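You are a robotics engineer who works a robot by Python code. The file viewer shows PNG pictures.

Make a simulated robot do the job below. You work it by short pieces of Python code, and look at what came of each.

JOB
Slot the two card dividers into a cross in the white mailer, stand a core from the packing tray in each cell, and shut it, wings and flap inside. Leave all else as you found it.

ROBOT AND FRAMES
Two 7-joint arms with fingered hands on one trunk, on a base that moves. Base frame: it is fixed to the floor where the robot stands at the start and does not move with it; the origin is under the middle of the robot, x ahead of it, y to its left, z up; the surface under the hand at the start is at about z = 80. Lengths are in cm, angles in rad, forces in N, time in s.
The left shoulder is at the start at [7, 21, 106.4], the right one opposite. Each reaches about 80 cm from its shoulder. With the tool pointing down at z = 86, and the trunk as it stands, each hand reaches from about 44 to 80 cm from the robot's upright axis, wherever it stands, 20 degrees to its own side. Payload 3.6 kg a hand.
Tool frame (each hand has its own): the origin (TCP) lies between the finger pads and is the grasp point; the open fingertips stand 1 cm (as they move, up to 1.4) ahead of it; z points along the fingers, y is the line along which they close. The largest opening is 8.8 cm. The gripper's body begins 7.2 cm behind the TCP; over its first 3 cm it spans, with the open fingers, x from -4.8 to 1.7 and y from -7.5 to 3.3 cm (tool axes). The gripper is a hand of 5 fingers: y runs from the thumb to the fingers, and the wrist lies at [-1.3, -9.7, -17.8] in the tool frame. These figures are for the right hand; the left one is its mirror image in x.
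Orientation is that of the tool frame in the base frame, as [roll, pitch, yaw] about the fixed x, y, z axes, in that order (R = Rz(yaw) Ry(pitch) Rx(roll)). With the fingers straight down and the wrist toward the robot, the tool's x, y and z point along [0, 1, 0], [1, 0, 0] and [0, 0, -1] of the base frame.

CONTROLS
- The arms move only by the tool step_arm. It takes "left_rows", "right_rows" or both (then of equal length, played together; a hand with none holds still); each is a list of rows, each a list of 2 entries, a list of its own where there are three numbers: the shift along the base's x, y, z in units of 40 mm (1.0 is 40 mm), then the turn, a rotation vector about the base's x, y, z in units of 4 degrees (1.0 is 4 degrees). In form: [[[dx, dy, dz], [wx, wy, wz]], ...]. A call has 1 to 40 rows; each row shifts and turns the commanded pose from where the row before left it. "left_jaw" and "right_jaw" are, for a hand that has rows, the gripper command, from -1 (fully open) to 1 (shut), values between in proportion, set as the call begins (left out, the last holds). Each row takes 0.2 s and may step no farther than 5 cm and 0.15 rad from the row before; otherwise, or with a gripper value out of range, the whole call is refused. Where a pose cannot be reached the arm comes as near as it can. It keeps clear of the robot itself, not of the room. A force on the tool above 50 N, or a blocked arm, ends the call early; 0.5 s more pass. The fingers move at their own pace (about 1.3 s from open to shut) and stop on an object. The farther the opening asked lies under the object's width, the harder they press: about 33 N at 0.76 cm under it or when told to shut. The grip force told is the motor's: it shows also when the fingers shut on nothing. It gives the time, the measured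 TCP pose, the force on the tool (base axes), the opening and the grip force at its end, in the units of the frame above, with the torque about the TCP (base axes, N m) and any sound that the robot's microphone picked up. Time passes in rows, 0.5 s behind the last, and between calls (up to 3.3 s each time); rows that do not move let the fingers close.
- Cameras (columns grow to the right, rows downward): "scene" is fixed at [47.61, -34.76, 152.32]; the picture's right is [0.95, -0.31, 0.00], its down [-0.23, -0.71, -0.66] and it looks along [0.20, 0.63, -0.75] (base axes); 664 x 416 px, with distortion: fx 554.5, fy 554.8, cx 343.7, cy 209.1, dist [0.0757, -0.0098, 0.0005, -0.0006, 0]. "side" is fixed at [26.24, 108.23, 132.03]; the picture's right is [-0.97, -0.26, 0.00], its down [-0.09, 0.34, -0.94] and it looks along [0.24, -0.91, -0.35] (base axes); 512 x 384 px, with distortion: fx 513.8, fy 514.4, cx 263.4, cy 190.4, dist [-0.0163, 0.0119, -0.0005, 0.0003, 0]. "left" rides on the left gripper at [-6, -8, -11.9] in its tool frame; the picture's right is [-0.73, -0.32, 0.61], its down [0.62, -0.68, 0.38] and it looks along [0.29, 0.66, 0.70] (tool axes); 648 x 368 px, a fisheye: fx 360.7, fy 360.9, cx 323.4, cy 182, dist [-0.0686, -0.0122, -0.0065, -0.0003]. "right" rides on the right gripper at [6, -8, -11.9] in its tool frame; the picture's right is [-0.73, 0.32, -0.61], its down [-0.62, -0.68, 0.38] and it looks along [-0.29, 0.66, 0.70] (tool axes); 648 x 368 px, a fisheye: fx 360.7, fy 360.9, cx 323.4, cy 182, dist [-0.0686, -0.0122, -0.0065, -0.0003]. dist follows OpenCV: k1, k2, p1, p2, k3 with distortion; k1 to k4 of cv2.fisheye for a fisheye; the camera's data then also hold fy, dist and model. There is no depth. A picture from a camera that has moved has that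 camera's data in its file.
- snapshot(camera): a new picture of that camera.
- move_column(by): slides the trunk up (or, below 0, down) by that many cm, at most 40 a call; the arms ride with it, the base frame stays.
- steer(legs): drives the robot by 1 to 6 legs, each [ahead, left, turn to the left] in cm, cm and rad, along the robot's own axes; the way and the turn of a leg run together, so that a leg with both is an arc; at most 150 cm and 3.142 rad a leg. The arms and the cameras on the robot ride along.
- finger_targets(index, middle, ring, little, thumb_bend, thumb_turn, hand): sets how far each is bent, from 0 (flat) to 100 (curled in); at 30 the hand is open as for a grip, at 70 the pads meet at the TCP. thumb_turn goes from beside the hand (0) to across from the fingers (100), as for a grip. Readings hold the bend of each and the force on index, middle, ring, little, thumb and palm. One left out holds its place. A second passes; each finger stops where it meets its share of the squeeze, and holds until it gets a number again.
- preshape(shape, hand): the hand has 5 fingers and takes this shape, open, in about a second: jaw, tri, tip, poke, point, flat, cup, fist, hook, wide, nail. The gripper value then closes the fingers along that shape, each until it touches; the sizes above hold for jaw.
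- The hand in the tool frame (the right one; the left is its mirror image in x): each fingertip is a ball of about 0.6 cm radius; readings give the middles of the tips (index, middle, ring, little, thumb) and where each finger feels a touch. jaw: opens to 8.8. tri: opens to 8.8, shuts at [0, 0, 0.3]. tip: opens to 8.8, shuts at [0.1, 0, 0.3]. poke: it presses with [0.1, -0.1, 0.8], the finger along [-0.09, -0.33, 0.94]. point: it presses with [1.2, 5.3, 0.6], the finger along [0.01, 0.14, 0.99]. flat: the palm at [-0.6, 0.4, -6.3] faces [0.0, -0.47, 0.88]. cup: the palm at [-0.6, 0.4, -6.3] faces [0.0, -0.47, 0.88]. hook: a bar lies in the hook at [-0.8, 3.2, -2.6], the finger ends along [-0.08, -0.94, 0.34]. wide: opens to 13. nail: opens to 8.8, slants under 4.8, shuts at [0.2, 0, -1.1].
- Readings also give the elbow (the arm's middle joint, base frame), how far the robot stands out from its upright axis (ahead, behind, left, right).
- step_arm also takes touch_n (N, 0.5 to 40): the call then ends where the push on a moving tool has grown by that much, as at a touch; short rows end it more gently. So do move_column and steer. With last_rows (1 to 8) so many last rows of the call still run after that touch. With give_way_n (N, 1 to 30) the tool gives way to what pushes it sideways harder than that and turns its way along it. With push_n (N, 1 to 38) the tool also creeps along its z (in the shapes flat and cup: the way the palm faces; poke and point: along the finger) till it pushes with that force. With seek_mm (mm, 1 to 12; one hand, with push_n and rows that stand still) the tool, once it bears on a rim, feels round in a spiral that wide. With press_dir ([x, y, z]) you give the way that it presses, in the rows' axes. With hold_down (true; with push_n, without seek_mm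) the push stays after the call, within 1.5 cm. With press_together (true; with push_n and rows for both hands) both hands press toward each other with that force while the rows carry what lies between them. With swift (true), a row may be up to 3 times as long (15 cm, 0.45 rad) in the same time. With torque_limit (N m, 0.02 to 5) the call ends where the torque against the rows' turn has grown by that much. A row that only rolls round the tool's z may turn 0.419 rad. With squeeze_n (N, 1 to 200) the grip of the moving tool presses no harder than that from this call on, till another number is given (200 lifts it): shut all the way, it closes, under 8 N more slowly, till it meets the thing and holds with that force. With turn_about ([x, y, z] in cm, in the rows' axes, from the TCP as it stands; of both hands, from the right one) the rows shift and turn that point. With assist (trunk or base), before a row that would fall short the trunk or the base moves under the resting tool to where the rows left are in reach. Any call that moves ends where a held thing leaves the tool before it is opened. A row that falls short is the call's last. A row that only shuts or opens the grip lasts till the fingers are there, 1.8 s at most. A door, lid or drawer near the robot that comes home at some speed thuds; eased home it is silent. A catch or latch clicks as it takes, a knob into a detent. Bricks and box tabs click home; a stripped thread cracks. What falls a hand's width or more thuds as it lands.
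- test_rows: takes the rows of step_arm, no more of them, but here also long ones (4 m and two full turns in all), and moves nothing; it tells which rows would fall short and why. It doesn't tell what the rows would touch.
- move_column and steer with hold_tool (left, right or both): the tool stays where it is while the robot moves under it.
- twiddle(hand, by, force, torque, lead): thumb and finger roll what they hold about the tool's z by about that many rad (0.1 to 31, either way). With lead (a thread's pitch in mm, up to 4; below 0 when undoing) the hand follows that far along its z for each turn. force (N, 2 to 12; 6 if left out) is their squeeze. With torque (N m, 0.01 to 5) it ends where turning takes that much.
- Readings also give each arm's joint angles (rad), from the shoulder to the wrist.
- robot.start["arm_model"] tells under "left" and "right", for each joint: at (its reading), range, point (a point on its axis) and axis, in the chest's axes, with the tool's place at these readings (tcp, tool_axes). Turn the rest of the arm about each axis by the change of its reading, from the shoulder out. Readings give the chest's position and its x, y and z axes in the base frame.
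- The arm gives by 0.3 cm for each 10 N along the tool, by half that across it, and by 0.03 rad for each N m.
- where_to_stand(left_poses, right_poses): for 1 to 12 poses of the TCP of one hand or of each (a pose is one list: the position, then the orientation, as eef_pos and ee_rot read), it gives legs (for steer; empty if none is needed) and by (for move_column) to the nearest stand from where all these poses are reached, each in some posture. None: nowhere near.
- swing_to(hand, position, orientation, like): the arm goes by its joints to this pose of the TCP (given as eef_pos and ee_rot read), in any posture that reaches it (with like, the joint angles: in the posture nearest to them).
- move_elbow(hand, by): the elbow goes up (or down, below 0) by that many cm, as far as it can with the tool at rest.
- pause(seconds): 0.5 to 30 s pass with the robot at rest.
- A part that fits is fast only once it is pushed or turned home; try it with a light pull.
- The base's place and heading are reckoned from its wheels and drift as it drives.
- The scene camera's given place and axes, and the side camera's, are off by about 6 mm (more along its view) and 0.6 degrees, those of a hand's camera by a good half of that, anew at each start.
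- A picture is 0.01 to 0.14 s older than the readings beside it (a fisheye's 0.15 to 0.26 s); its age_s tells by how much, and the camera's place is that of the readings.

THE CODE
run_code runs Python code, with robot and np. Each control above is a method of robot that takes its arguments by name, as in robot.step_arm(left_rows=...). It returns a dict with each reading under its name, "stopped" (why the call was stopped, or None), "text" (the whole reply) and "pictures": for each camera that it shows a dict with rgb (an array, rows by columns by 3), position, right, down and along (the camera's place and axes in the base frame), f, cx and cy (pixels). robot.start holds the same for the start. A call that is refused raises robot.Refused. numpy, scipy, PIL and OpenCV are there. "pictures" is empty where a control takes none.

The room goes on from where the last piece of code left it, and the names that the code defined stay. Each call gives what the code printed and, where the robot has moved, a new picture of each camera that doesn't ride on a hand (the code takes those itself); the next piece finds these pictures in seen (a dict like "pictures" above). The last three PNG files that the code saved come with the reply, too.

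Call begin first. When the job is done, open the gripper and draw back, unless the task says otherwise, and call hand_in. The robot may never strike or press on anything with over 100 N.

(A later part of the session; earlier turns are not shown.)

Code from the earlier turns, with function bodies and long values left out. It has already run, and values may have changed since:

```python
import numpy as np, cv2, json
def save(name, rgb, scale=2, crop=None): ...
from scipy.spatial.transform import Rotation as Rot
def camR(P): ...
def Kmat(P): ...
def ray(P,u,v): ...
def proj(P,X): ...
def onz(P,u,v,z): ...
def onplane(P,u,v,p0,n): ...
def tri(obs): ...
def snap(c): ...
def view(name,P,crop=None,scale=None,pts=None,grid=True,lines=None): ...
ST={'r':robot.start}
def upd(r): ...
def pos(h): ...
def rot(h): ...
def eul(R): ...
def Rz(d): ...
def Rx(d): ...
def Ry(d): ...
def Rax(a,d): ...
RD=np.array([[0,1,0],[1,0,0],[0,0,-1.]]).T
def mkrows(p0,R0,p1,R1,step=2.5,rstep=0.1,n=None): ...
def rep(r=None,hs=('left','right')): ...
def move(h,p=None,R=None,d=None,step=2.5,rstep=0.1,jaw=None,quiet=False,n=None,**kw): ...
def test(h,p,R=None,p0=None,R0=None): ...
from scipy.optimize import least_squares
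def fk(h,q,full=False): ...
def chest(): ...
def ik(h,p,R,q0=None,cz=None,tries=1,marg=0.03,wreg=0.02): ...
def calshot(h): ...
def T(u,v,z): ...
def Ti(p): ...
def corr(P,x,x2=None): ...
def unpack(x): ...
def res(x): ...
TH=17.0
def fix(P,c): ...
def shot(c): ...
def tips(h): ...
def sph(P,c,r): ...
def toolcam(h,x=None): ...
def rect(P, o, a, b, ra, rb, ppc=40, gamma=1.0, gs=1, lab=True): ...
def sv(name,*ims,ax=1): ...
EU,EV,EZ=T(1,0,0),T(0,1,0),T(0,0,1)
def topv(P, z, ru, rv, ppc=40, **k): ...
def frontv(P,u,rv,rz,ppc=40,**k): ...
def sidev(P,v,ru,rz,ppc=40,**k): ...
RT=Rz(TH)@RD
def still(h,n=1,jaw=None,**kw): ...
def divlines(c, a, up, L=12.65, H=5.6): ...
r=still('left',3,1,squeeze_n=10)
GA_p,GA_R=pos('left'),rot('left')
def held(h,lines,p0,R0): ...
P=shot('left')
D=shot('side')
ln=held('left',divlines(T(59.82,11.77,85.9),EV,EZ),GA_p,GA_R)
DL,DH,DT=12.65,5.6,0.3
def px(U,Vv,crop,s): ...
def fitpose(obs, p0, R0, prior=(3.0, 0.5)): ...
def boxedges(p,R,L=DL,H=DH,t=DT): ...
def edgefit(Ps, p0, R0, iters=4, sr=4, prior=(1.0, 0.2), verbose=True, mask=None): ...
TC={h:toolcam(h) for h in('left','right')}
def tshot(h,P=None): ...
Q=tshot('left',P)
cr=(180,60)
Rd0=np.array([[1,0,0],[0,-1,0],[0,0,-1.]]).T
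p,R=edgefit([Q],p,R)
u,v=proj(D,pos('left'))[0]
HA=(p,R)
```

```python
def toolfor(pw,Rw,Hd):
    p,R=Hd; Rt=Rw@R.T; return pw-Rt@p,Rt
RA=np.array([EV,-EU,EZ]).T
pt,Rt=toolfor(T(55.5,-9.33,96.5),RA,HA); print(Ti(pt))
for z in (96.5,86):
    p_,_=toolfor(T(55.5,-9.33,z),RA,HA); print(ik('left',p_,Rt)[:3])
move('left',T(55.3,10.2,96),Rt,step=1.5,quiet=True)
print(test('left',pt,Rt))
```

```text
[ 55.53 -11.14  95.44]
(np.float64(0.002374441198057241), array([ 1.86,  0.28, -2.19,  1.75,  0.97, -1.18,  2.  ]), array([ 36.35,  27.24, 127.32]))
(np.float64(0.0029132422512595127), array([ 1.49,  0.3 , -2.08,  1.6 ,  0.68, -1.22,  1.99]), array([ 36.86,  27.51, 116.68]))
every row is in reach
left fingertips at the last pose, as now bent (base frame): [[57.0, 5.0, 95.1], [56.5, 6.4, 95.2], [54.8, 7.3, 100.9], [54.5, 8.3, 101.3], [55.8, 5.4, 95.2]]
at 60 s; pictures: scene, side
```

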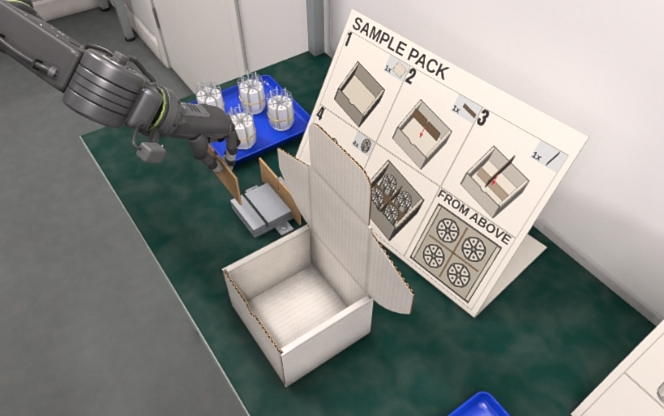

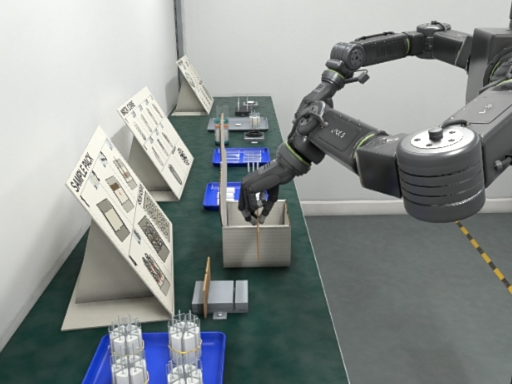

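```python
move('left',pt,Rt,step=2)
pt,Rt=toolfor(T(55.5,-9.33,95.5),RA,HA)
move('left',pt,Rt,step=1,quiet=True)
P=shot('left'); HA=edgefit([tshot('left',P)],*HA); print(HA[0],np.degrees(Rot.from_matrix(HA[1]@Rd0.T).as_rotvec()))
BX=dict(u0=48.55,u1=62.2,v0=-16.25,v1=-2.4,z0=80.3,z1=89.15)
def boxlines(B=None):
    B=B or BX; c=[(B['u0'],B['v0']),(B['u1'],B['v0']),(B['u1'],B['v1']),(B['u0'],B['v1'])]; out=[]
    for i in range(4):
        a,b=c[i],c[(i+1)%4]
        out+=[(T(*a,B['z0']),T(*b,B['z0'])),(T(*a,B['z1']),T(*b,B['z1'])),(T(*a,B['z0']),T(*a,B['z1']))]
    return out
def world(h,Hd): return pos(h)+rot(h)@Hd[0],rot(h)@Hd[1]
pw,Rw=world('left',HA); print(Ti(pw),np.degrees(Rot.from_matrix(Rz(-TH)@Rw@RA.T@Rz(TH)).as_rotvec()))
view('a.png',P,(180,0,600,368),lines=boxlines()+boxedges(pw,Rw),grid=False)
S=shot('scene'); view('b.png',S,(200,180,400,400),lines=boxlines()+boxedges(pw,Rw),grid=False)
```

```text
move left: err 0.26 cm 0.5 deg
t 63.2 stopped: None
  left p [56.52, 5.38, 95.49] rot [3.053, 0.0, 1.858] F [-0.2, -0.6, 0.0] open 0.0 gf 9.8 ff [3.9, 4.7, 0.0, 0.0, 8.7, 0.0]
     q [1.765, 0.335, -2.065, 1.759, 0.913, -1.285, 1.934] elbow [36.5, 28.77, 125.22]
n [95] rms 0.39
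[ 1.74  0.11 -1.04] [4.91 0.57 1.62]
[55.52 -9.19 95.41] [ 0.12 -0.12 -2.2 ]
at 65 s; pictures: scene, side, a.png, b.png
```

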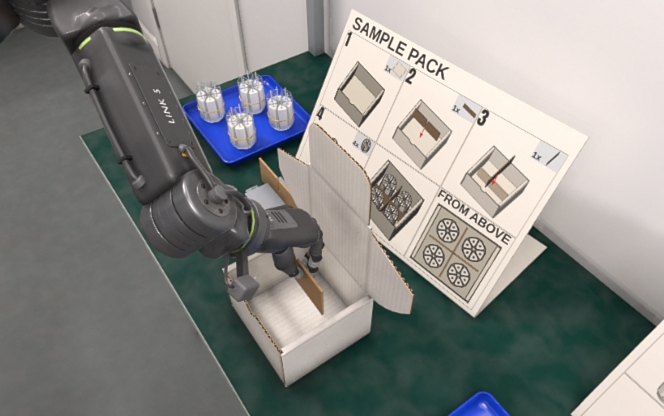

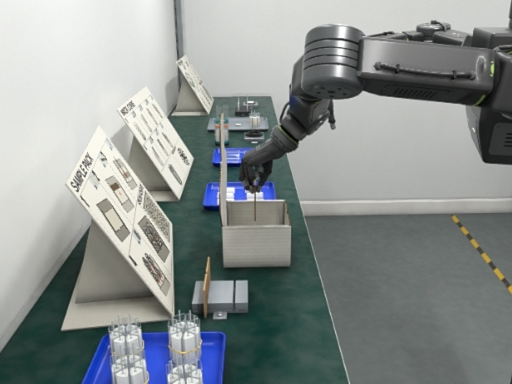

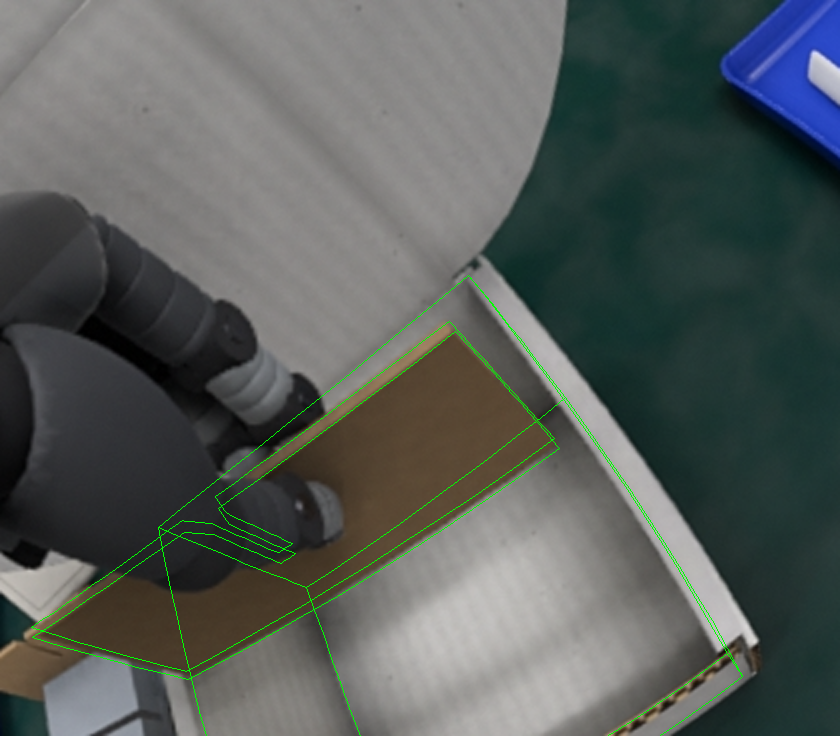

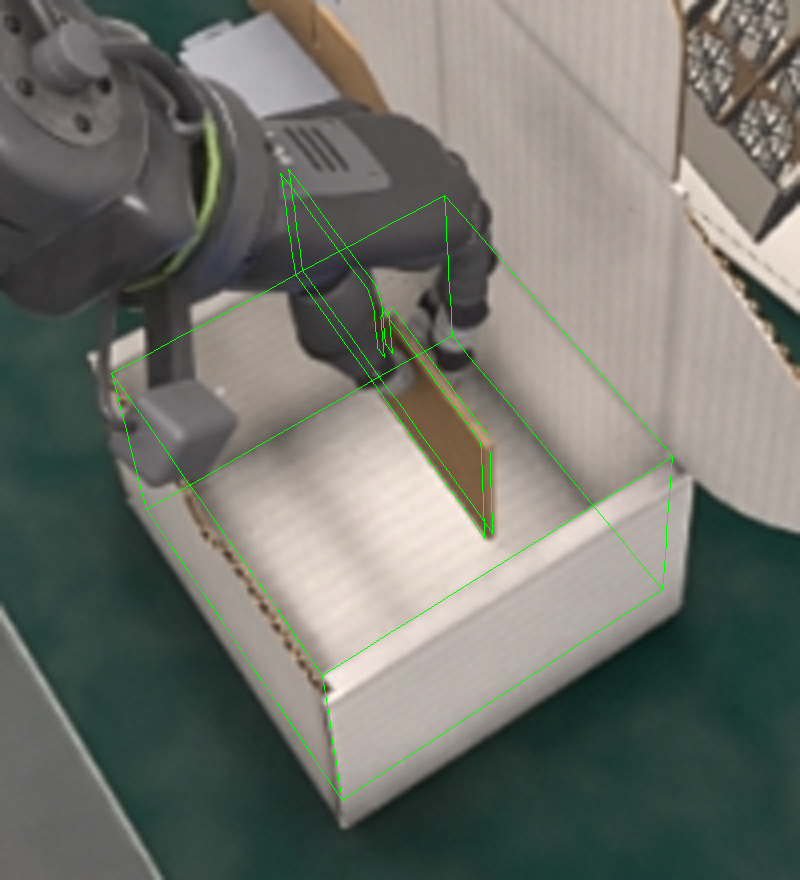

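```python
def pose_err(pw,Rw,Rref): return Ti(pw),np.degrees(Rz(-TH)@Rot.from_matrix(Rw@Rref.T).as_rotvec())
pt,Rt=toolfor(T(55.5,-9.33,95.0),RA,HA); move('left',pt,Rt,step=1,quiet=True)
pt,Rt=toolfor(T(55.5,-9.33,87.0),RA,HA); move('left',pt,Rt,step=0.8,touch_n=3)
P=shot('left'); HA=edgefit([tshot('left',P)],*HA); print(HA[0],np.degrees(Rot.from_matrix(HA[1]@Rd0.T).as_rotvec()))
pw,Rw=world('left',HA); print(pose_err(pw,Rw,RA))
view('a.png',P,(180,0,640,368),lines=boxlines()+boxedges(pw,Rw),grid=False)
S=shot('scene'); view('b.png',S,(200,180,400,400),lines=boxedges(pw,Rw),grid=False)
```

```text
move left: err 0.09 cm 0.3 deg
t 69.5 stopped: None
  left p [56.29, 5.66, 85.9] rot [3.06, 0.014, 1.896] F [0.7, -0.5, -0.8] open 0.02 gf 9.4 ff [4.5, 3.9, 0.1, 0.0, 8.5, 0.0]
     q [1.597, 0.26, -2.173, 1.632, 0.768, -1.201, 2.084] elbow [37.28, 26.59, 119.23]
n [50] rms 0.17
[ 1.77  0.09 -1.04] [ 5.75  0.52 -0.2 ]
(array([55.43, -9.26, 86.92]), array([-0.3 ,  1.07,  1.85]))
at 70 s; pictures: scene, side, a.png, b.png
```

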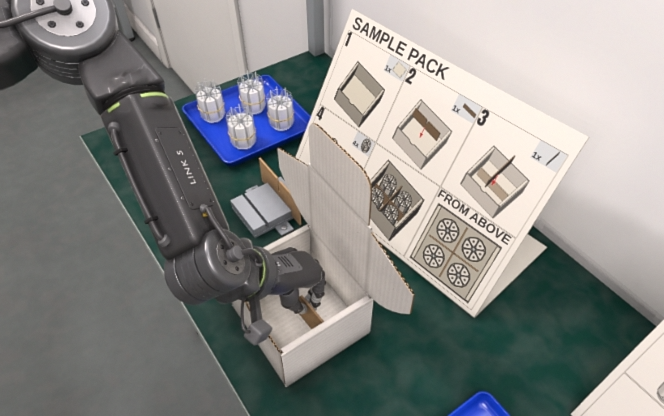

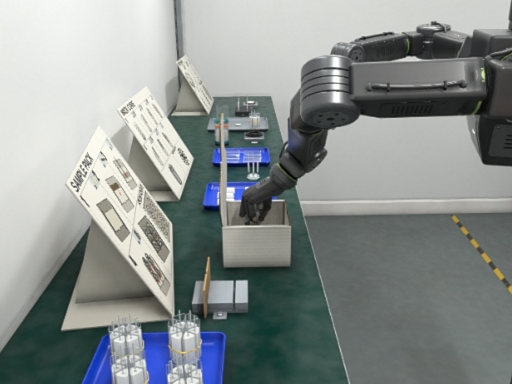

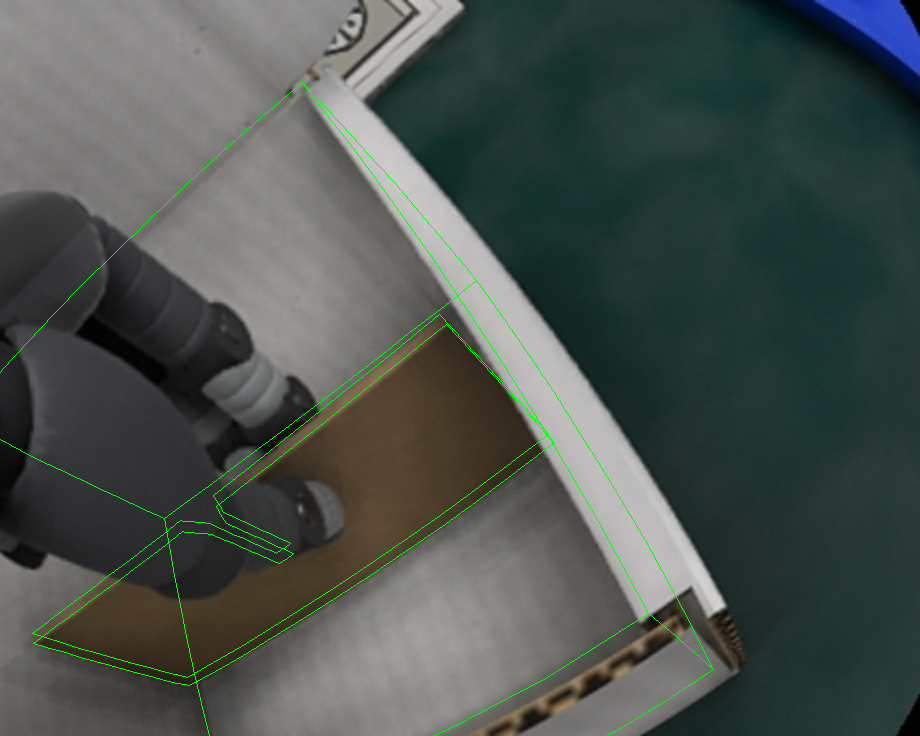

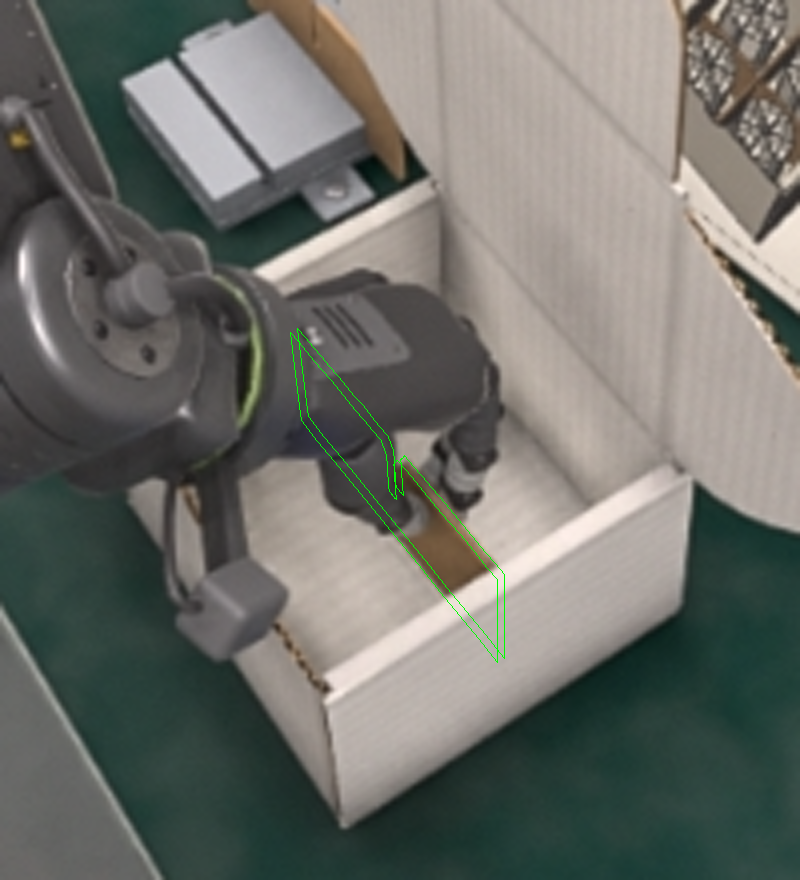

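```python
def bright(P,g=0.6):
    Q=dict(P); Q['rgb']=np.clip((P['rgb']/255.)**g*255,0,255).astype(np.uint8); return Q
Pb=bright(tshot('left',P),0.6)
HA=edgefit([Pb],*HA); print(HA[0],np.degrees(Rot.from_matrix(HA[1]@Rd0.T).as_rotvec()))
view('a.png',Pb,(185,140,475,360),lines=boxedges(*HA),grid=False)
print(ST['r']['left_fingertips'],ST['r'].get('left_touch'))
pw,Rw=world('left',HA); print(pose_err(pw,Rw,RA))
```

```text
n [99] rms 0.4
[ 1.79  0.09 -1.04] [ 5.79  0.93 -0.52]
[[-0.72, 0.37, 0.41], [0.68, 0.44, 0.29], [2.09, -0.39, -5.46], [3.03, -0.59, -5.92], [-0.04, -0.68, 0.11]] [[-0.77, 0.11, 0.28], [0.7, -0.08, 0.26], None, None, [-0.01, -0.25, 0.22]]
(array([55.44, -9.24, 86.92]), array([0.09, 1.12, 2.18]))
at 70 s; pictures: a.png
```

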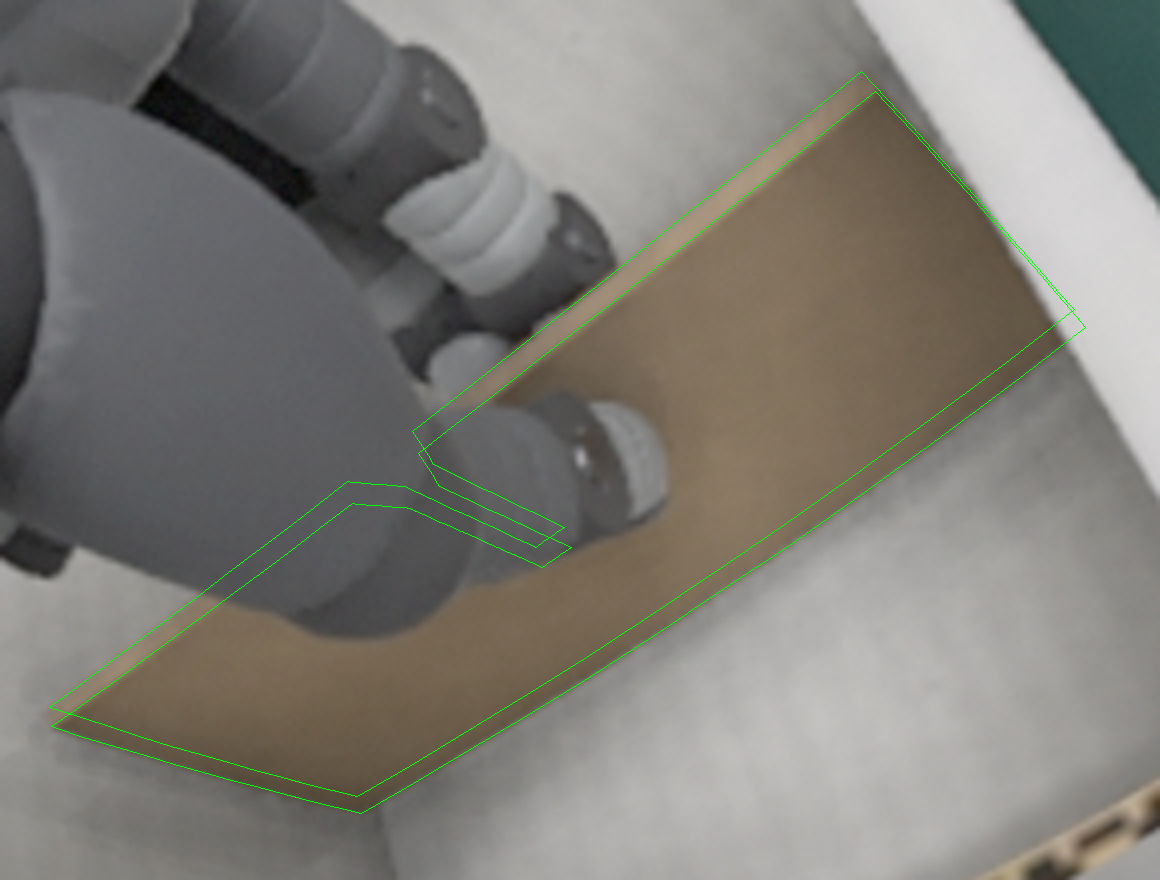

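```python
HA=(np.array([1.78,0.09,-1.04]),Rot.from_rotvec(np.radians([5.5,0.7,0.0])).as_matrix()@Rd0)
pt,Rt=toolfor(T(55.5,-9.33,86.5),RA,HA); move('left',pt,Rt,step=0.5,quiet=True)
r=still('left',4); print(r['left_mean force'])
r=move('left',d=(0,0,-0.9),step=0.1,touch_n=1.5)
r=still('left',4); print(r['left_mean force'],r['left_wrist_torque'])
P=shot('left'); Pb=bright(tshot('left',P),0.6)
HA=edgefit([Pb],*HA); print(HA[0],np.degrees(Rot.from_matrix(HA[1]@Rd0.T).as_rotvec()))
pw,Rw=world('left',HA); print(pose_err(pw,Rw,RA))
view('a.png',Pb,(185,140,475,360),lines=boxedges(*HA),grid=False)
```

```text
[-0.42, -0.3, 0.17]
move left: err 0.40 cm 0.0 deg
t 73.4 stopped: None
  left p [56.27, 5.51, 84.79] rot [3.039, 0.007, 1.868] F [0.3, 0.1, 2.0] open 0.03 gf 10.3 ff [4.7, 4.5, 0.1, 0.0, 9.2, 0.0]
     q [1.569, 0.251, -2.189, 1.62, 0.716, -1.192, 2.093] elbow [37.23, 26.29, 118.44]
[-0.07, 0.18, 1.8] [-0.01, 0.02, -0.02]
n [70] rms 0.6
[ 1.92  0.23 -0.93] [6.06 0.47 0.94]
(array([55.55, -9.26, 85.71]), array([ 0.12,  0.18, -0.89]))
at 74 s; pictures: scene, side, a.png
```

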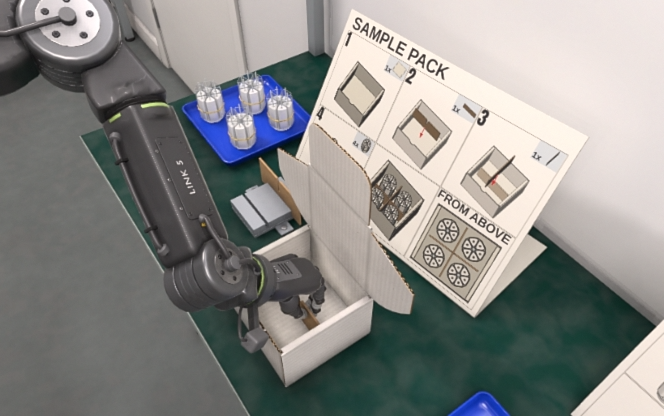

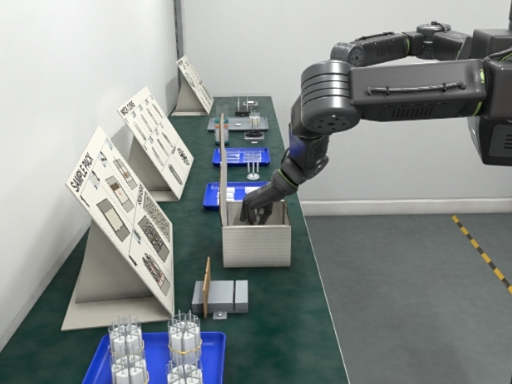

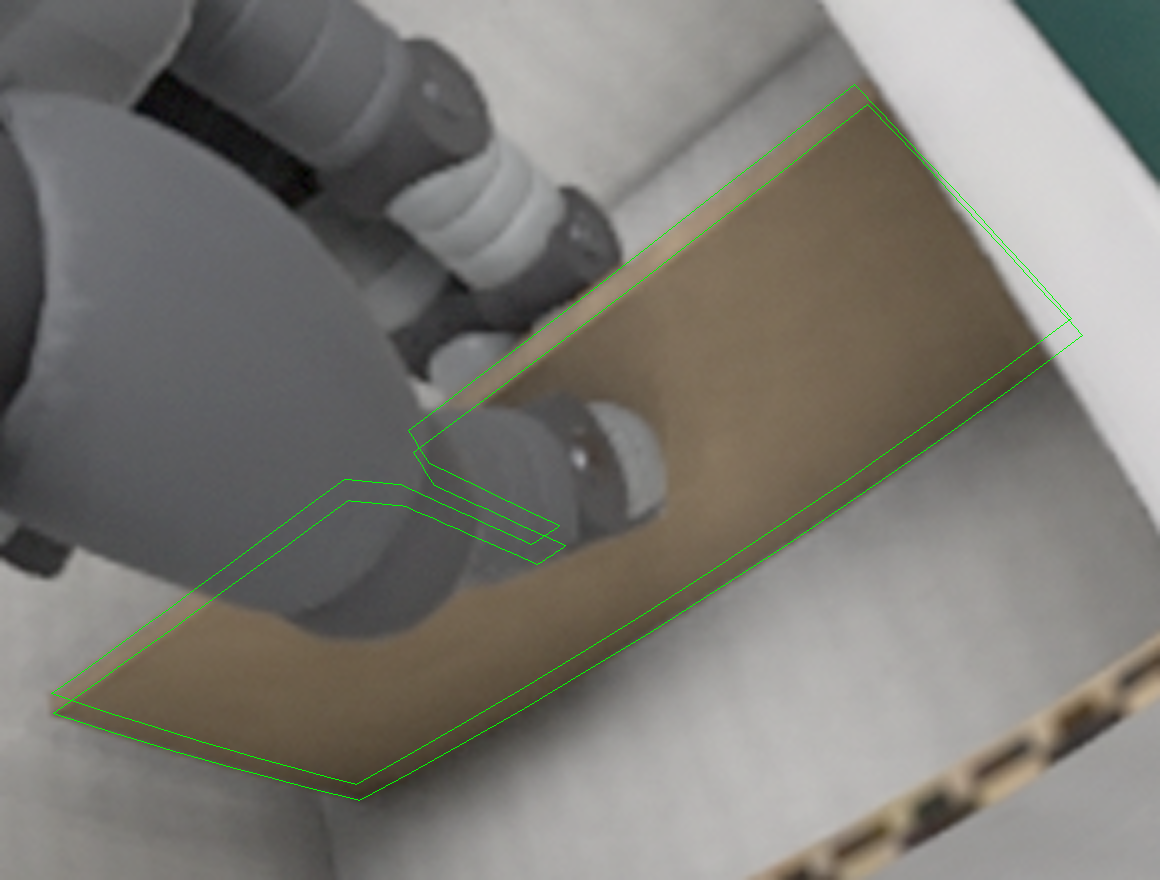

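```python
r=still('left',3,1,squeeze_n=3); print(r['left_finger forces'],r['left_mean force'])
r=still('left',3,0.78); print(r['left_opening'],r['left_finger forces'],r['left_mean force'],r['left_fingertips'])
P=shot('left'); Pb=bright(tshot('left',P),0.6)
H2=edgefit([Pb],*HA); print(H2[0],np.degrees(Rot.from_matrix(H2[1]@Rd0.T).as_rotvec()))
pw,Rw=world('left',H2); print(pose_err(pw,Rw,RA))
view('a.png',Pb,(185,140,475,360),lines=boxedges(*H2),grid=False)
S=shot('scene'); view('b.png',S,(260,260,360,360),lines=None,grid=False)
```

```text
[1.9, 1.6, 0.0, 0.0, 3.5, 0.1] [-0.25, -0.15, 2.33]
0.93 [0.1, 0.1, 0.1, 0.0, 0.0, 0.0] [-0.16, 0.04, 0.61] [[-0.78, 1.1, 0.38], [0.73, 1.08, 0.35], [2.14, -0.62, -4.72], [3.13, -0.54, -5.28], [-0.03, -1.1, 0.43]]
n [70] rms 0.56
[ 1.98  0.25 -1.  ] [6.22 0.13 1.21]
(array([55.67, -9.23, 85.56]), array([-0.21,  0.34, -1.17]))
at 77 s; pictures: scene, side, a.png, b.png
```

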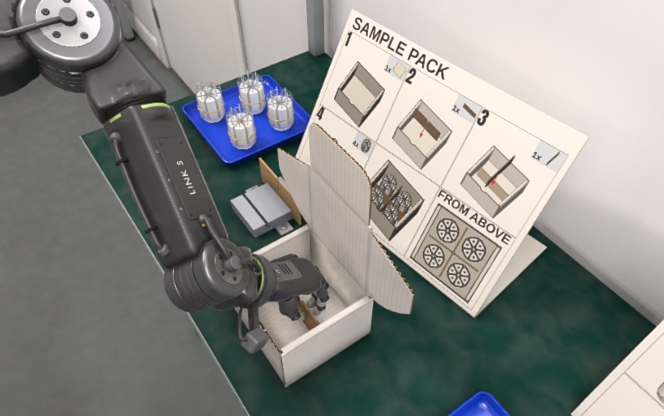

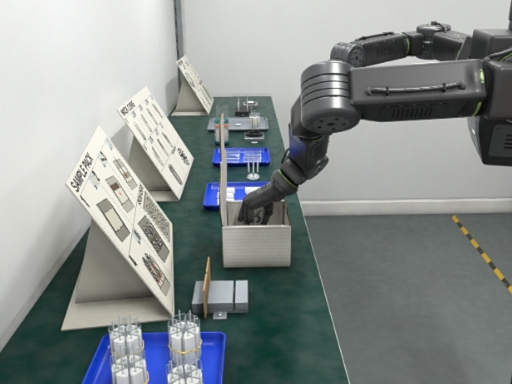

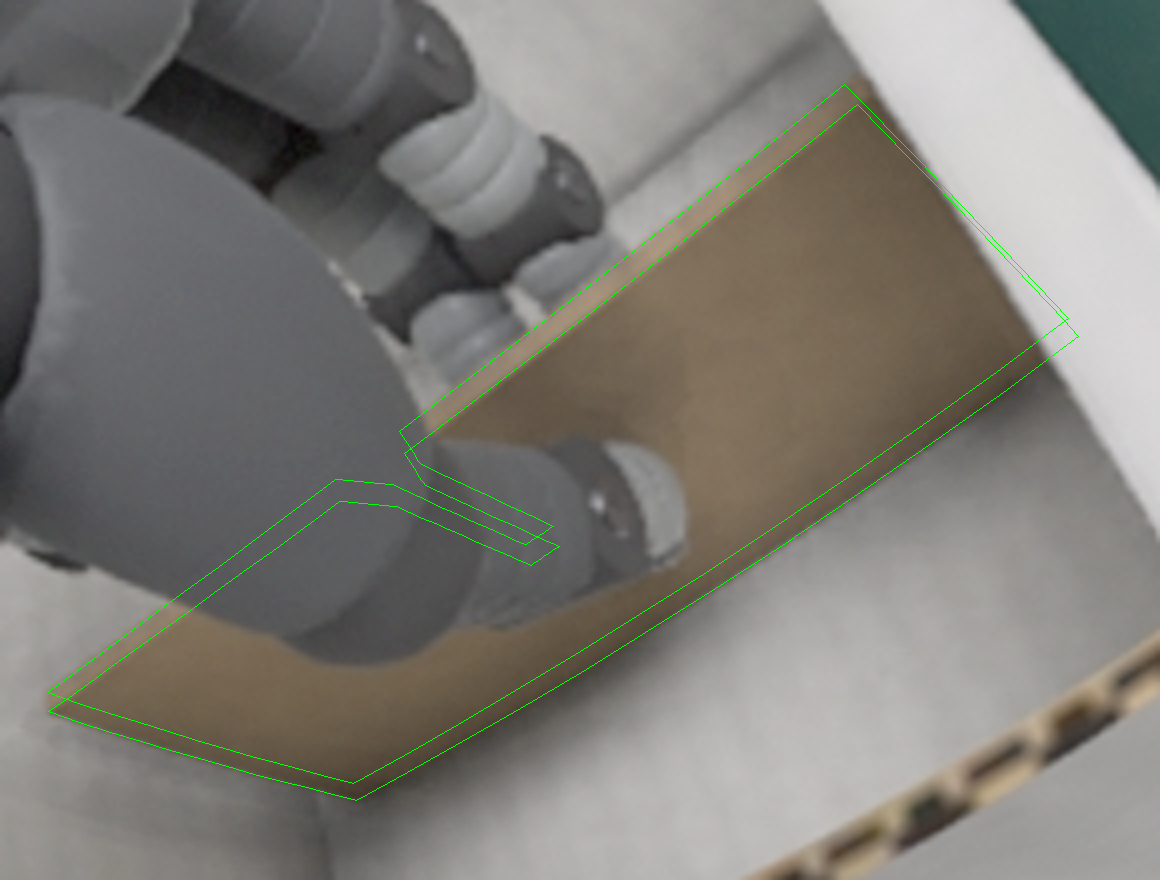

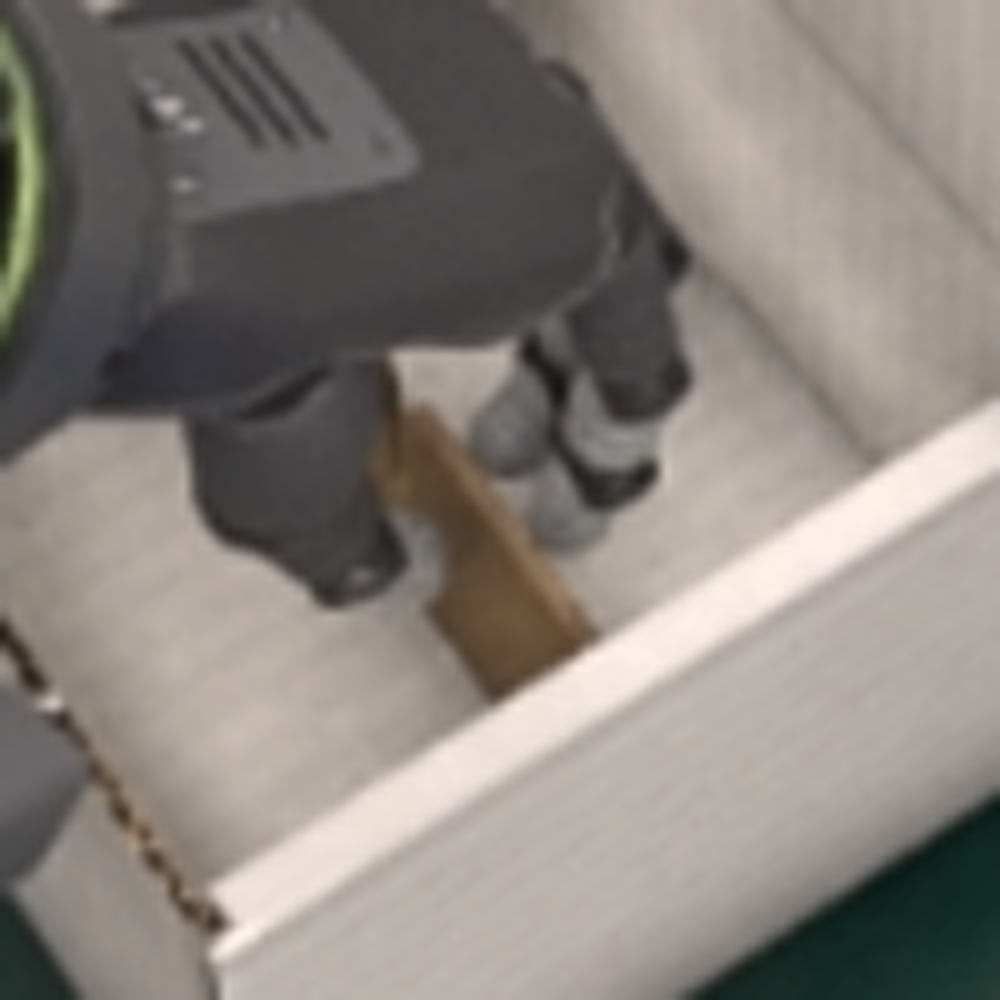

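```python
r=still('left',2,0.45)
move('left',d=(0,0,4),step=0.8,quiet=True)
move('left',d=(0,0,6),step=1.5,quiet=True)
move('left',T(52,-4,97),RT,step=2,quiet=True); Pa=shot('left')
move('left',T(53,2,97),Rz(-45)@RT,step=2,quiet=True); Pb_=shot('left')
S=shot('scene')
pw,Rw=edgefit([bright(Pa),bright(Pb_)],T(55.55,-9.3,85.85),RA); print(pose_err(pw,Rw,RA))
DA=(pw,Rw)
view('a.png',Pa,(250,50,648,368),lines=boxedges(pw,Rw)+boxlines(),grid=False)
view('b.png',Pb_,(250,0,648,368),lines=boxedges(pw,Rw)+boxlines(),grid=False)
view('c.png',S,(210,210,390,400),lines=boxedges(pw,Rw),grid=False)
```

```text
n [103, 86] rms 1.36
(array([55.34, -9.19, 85.79]), array([ 0.13, -0.17, -0.46]))
at 86 s; pictures: scene, side, a.png, b.png, c.png
```

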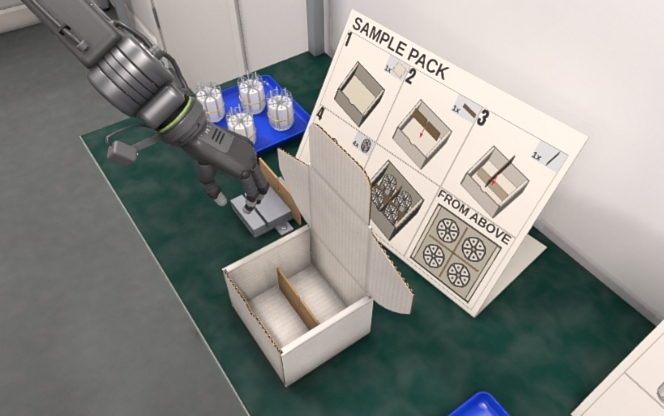

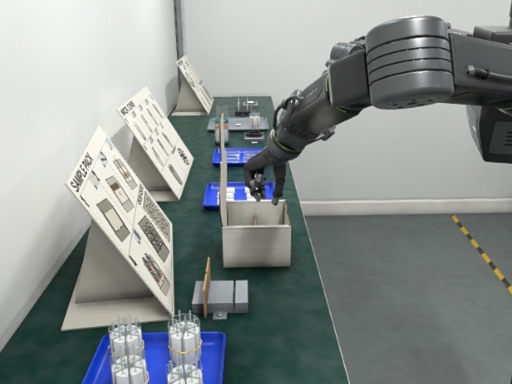

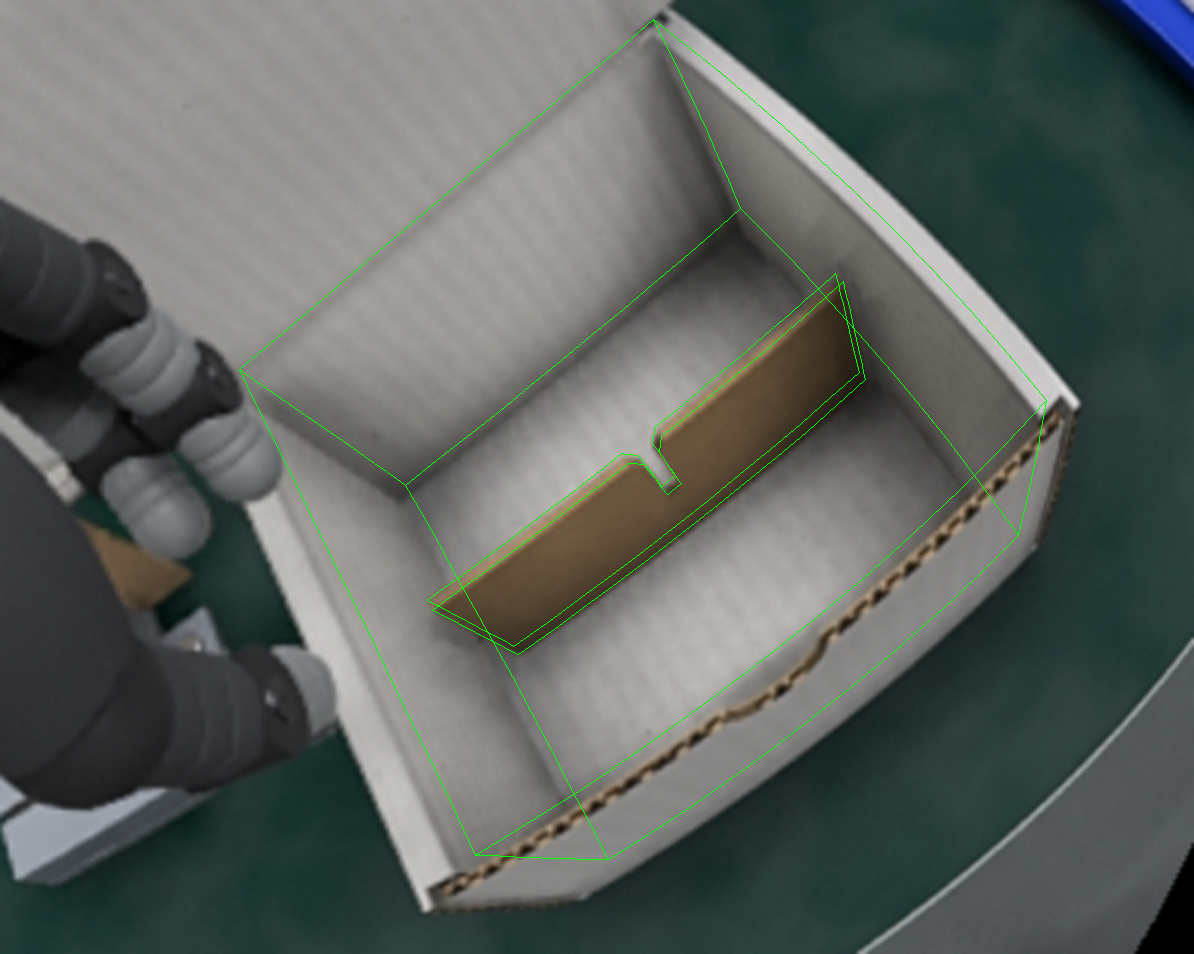

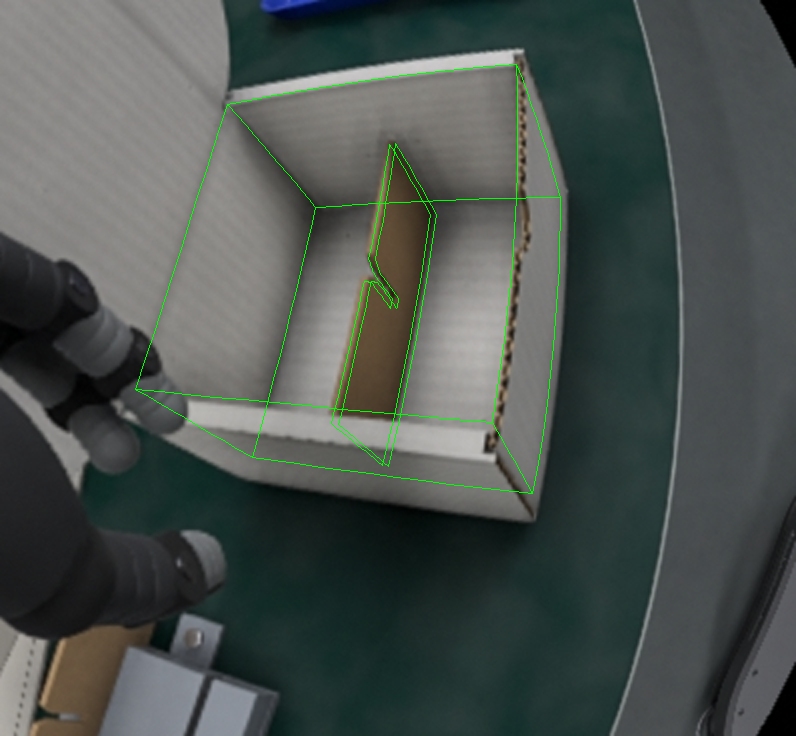

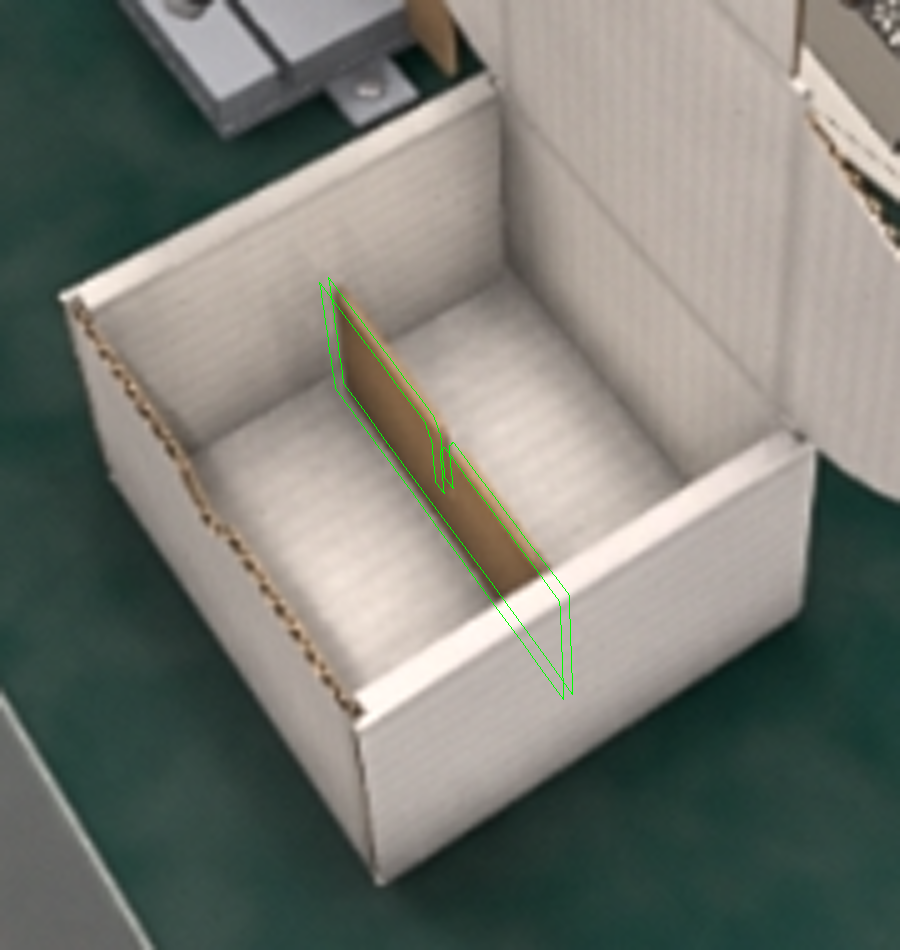

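```python
def look(h):
    upd(robot.pause(seconds=0.6)); return shot(h)
for pc in [(45,0,105),(45,0,112),(48,3,108),(42,0,108)]:
  for yaw in (0,17):
    RLh=Rz(yaw)@Rx(-90)@RD; RRh=Rz(yaw)@Rx(90)@RD; w=Rz(yaw)@np.array([0,1,0])
    a=ik('left',np.array(pc)+1.8*w,RLh,q0=np.array([1,1,-1,2,0.5,-0.5,0.])); b=ik('right',np.array(pc)-1.8*w,RRh,q0=np.array([1,1,-1,2,0.5,-0.5,0.]))
    print(pc,yaw,round(a[0],2),a[1],a[2],'|',round(b[0],2),b[1],b[2])
RB_t=Rz(90)@RT
for z in (96,85): print(ik('right',T(53.3,-9.3,z),RB_t)[:3])
move('left',T(54,13.4,97),RT,step=2.5,quiet=True)
move('left',T(64.95,13.4,90),RT,step=2,quiet=True)
move('left',T(64.95,13.4,87.5),RT,step=1)
P=look('left')
RB0=RA
pw,Rw=edgefit([bright(P)],T(64.97,11.77,85.9),RA); print(pose_err(pw,Rw,RA))
view('a.png',P,(200,60,560,368),lines=boxedges(T(64.97,11.77,85.9),RA),grid=False)
```

```text
(45, 0, 105) 0 0.0 [ 0.19  0.66 -0.54  2.17  1.08 -0.34  1.22] [14.28 38.65 96.63] | 0.0 [ 0.19  0.65 -0.54  2.17  1.07 -0.35  1.22] [ 14.28 -38.58  96.42]
(45, 0, 105) 17 0.0 [-0.06  0.35 -0.4   2.33  0.36 -0.53  1.56] [ 7.82 30.54 91.51] | 0.0 [ 0.34  0.62 -0.53  1.95  1.86 -0.62  0.53] [ 17.95 -37.73  97.22]
(45, 0, 112) 0 0.0 [ 0.29  0.61 -0.43  2.29  0.95 -0.57  1.46] [16.88 37.48 96.72] | 0.0 [ 0.29  0.6  -0.43  2.29  0.94 -0.58  1.46] [ 16.96 -37.47  96.61]
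(45, 0, 112) 17 0.0 [ 0.11  0.37 -0.4   2.46  0.32 -0.78  1.73] [13.01 30.9  92.24] | 0.0 [ 0.45  0.63 -0.48  2.06  1.69 -0.66  0.86] [ 20.46 -38.1   98.83]
(48, 3, 108) 0 0.0 [ 0.35  0.79 -0.57  2.12  1.28 -0.3   1.2 ] [ 17.1   41.71 100.36] | 0.0 [ 0.34  0.52 -0.56  2.11  0.94 -0.48  1.35] [ 18.39 -34.95  95.68]
(48, 3, 108) 17 0.0 [ 0.05  0.41 -0.31  2.31  0.53 -0.6   1.55] [11.31 32.41 92.5 ] | 0.0 [ 0.47  0.5  -0.54  1.88  1.7  -0.67  0.7 ] [ 21.78 -34.41  97.19]
(42, 0, 108) 0 0.0 [ 0.11  0.62 -0.43  2.33  0.95 -0.48  1.35] [12.35 37.83 95.56] | 0.0 [ 0.11  0.61 -0.43  2.33  0.94 -0.49  1.35] [ 12.4  -37.79  95.4 ]
(42, 0, 108) 17 0.0 [-0.1   0.36 -0.4   2.48  0.29 -0.64  1.63] [ 6.85 30.72 91.56] | 0.0 [ 0.31  0.68 -0.5   2.12  1.74 -0.58  0.73] [ 16.94 -39.35  97.98]
(np.float64(0.002729794058717742), array([ 1.45,  0.16, -1.61,  1.06,  2.07, -1.13, -1.12]), array([ 37.54, -23.15, 117.03]))
(np.float64(0.00293630650937599), array([ 1.22,  0.07, -1.54,  0.84,  1.93, -1.09, -1.3 ]), array([ 35.93, -20.31, 110.12]))
move left: err 0.19 cm 0.3 deg
t 90.7 stopped: None
  left p [58.27, 31.88, 87.34] rot [3.139, -0.004, 1.867] F [0.1, -0.3, -0.6] open 2.29 gf 0.0 ff [0.0, 0.0, 0.0, 0.0, 0.0, 0.0]
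     q [1.634, 0.932, -2.149, 1.649, 0.796, -0.824, 1.48] elbow [27.38, 44.13, 119.85]
n [47] rms 0.14
(array([64.91, 11.8 , 86.08]), array([-0.08,  0.62, -0.05]))
at 91 s; pictures: scene, side, a.png
```

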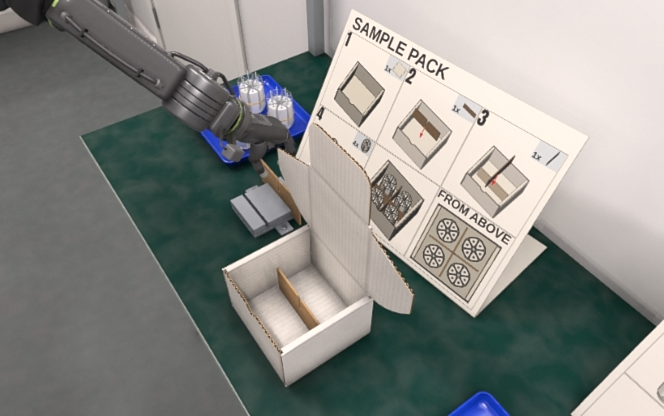

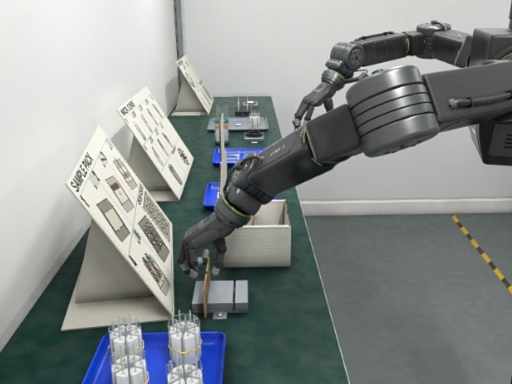

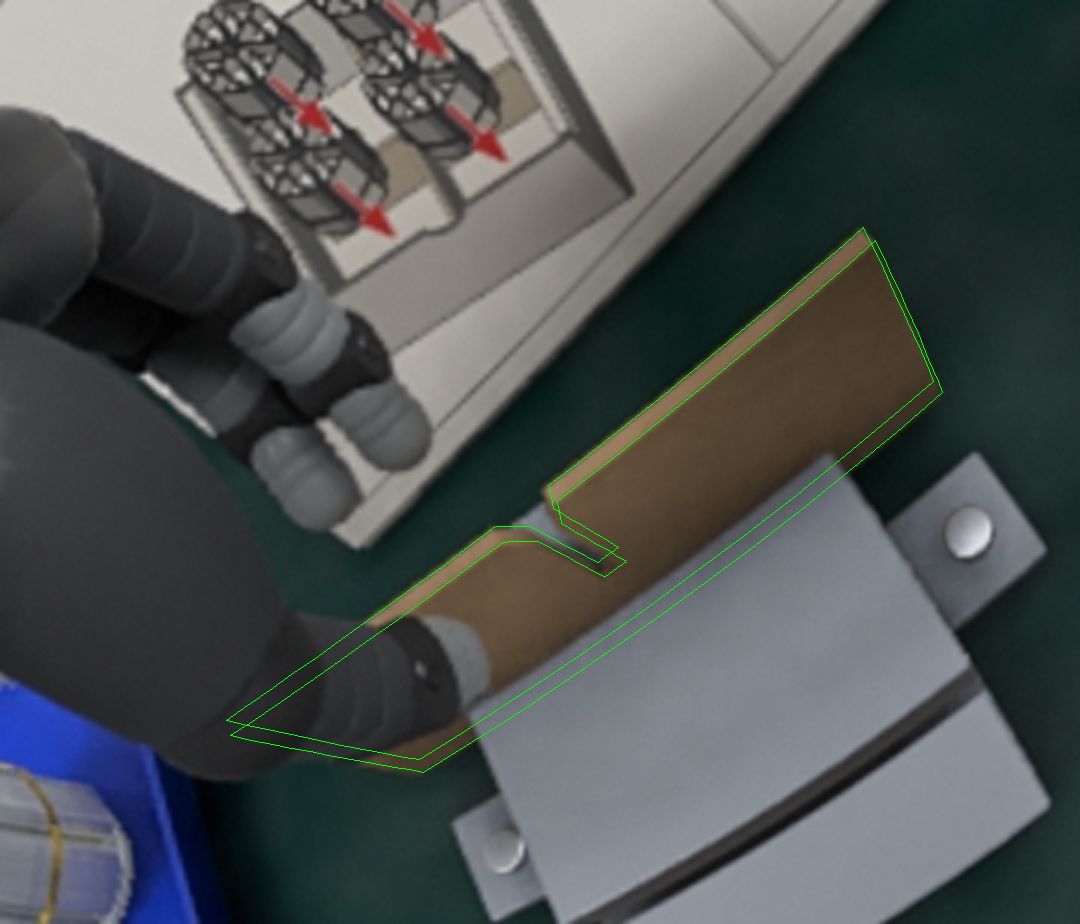

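```python
move('left',T(64.95,13.45,85.0),RT,step=1.0,touch_n=4,quiet=True)
r=still('left',1,0.8,squeeze_n=12)
r=still('left',3,1,squeeze_n=12); print(r['left_finger forces'],r['left_touch'])
move('left',d=(0,0,3.5),step=0.8,quiet=True)
move('left',T(62,16,92),RT,step=1.5,quiet=True)
move('left',T(52,15,97),RT,step=2,quiet=True)
P=look('left'); Pb=bright(tshot('left',P))
HB=edgefit([Pb],np.array([-1.65,0,-1.0]),Rot.from_rotvec([0.08,0,0]).as_matrix()@Rd0,sr=8); print(HB[0],np.degrees(Rot.from_matrix(HB[1]@Rd0.T).as_rotvec()))
view('a.png',Pb,(200,60,560,368),lines=boxedges(*HB),grid=False)
RLh=Rx(-90)@RD; RRh=Rx(90)@RD
print(test('left',(45,6,108),RLh)); print(test('right',(45,-12,108),RRh))
rep()
```

```text
[5.4, 4.5, 0.0, 0.0, 9.6, 0.0] [[-0.71, 0.07, 0.31], [0.81, 0.15, 0.19], None, None, [0.0, -0.26, 0.24]]
n [94] rms 0.22
[-1.47  0.03 -1.13] [4.93 1.1  1.09]
every row is in reach
left fingertips at the last pose, as now bent (base frame): [[45.6, 5.6, 108.7], [45.6, 5.7, 107.2], [44.7, 11.5, 105.8], [44.6, 11.9, 104.9], [44.5, 5.7, 108.0]]
every row is in reach
right fingertips at the last pose, as now bent (base frame): [[50.0, -11.7, 108.3], [50.1, -11.6, 106.9], [50.1, -11.9, 105.5], [49.9, -13.5, 104.2], [40.1, -11.8, 107.8]]
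t 101.1 stopped: None
  left p [45.29, 29.5, 96.88] rot [3.135, 0.001, 1.869] F [-0.1, 0.0, -0.7] open 0.08 gf 12.1 ff [5.2, 4.6, 0.0, 0.0, 9.8, 0.0]
     q [1.861, 1.299, -2.117, 2.3, 0.771, -1.204, 1.506] elbow [17.42, 49.9, 122.09]
  right p [47.01, -22.0, 102.15] rot [3.141, 0.001, 2.354] F [-0.5, 0.1, -0.2] open 8.8 gf 0.0 ff [0.1, 0.0, 0.0, 0.0, 0.0, 0.0]
     q [1.859, 1.244, -1.923, 2.096, 1.566, -0.812, 0.073] elbow [19.34, -49.03, 122.85]
at 101 s; pictures: scene, side, a.png
```

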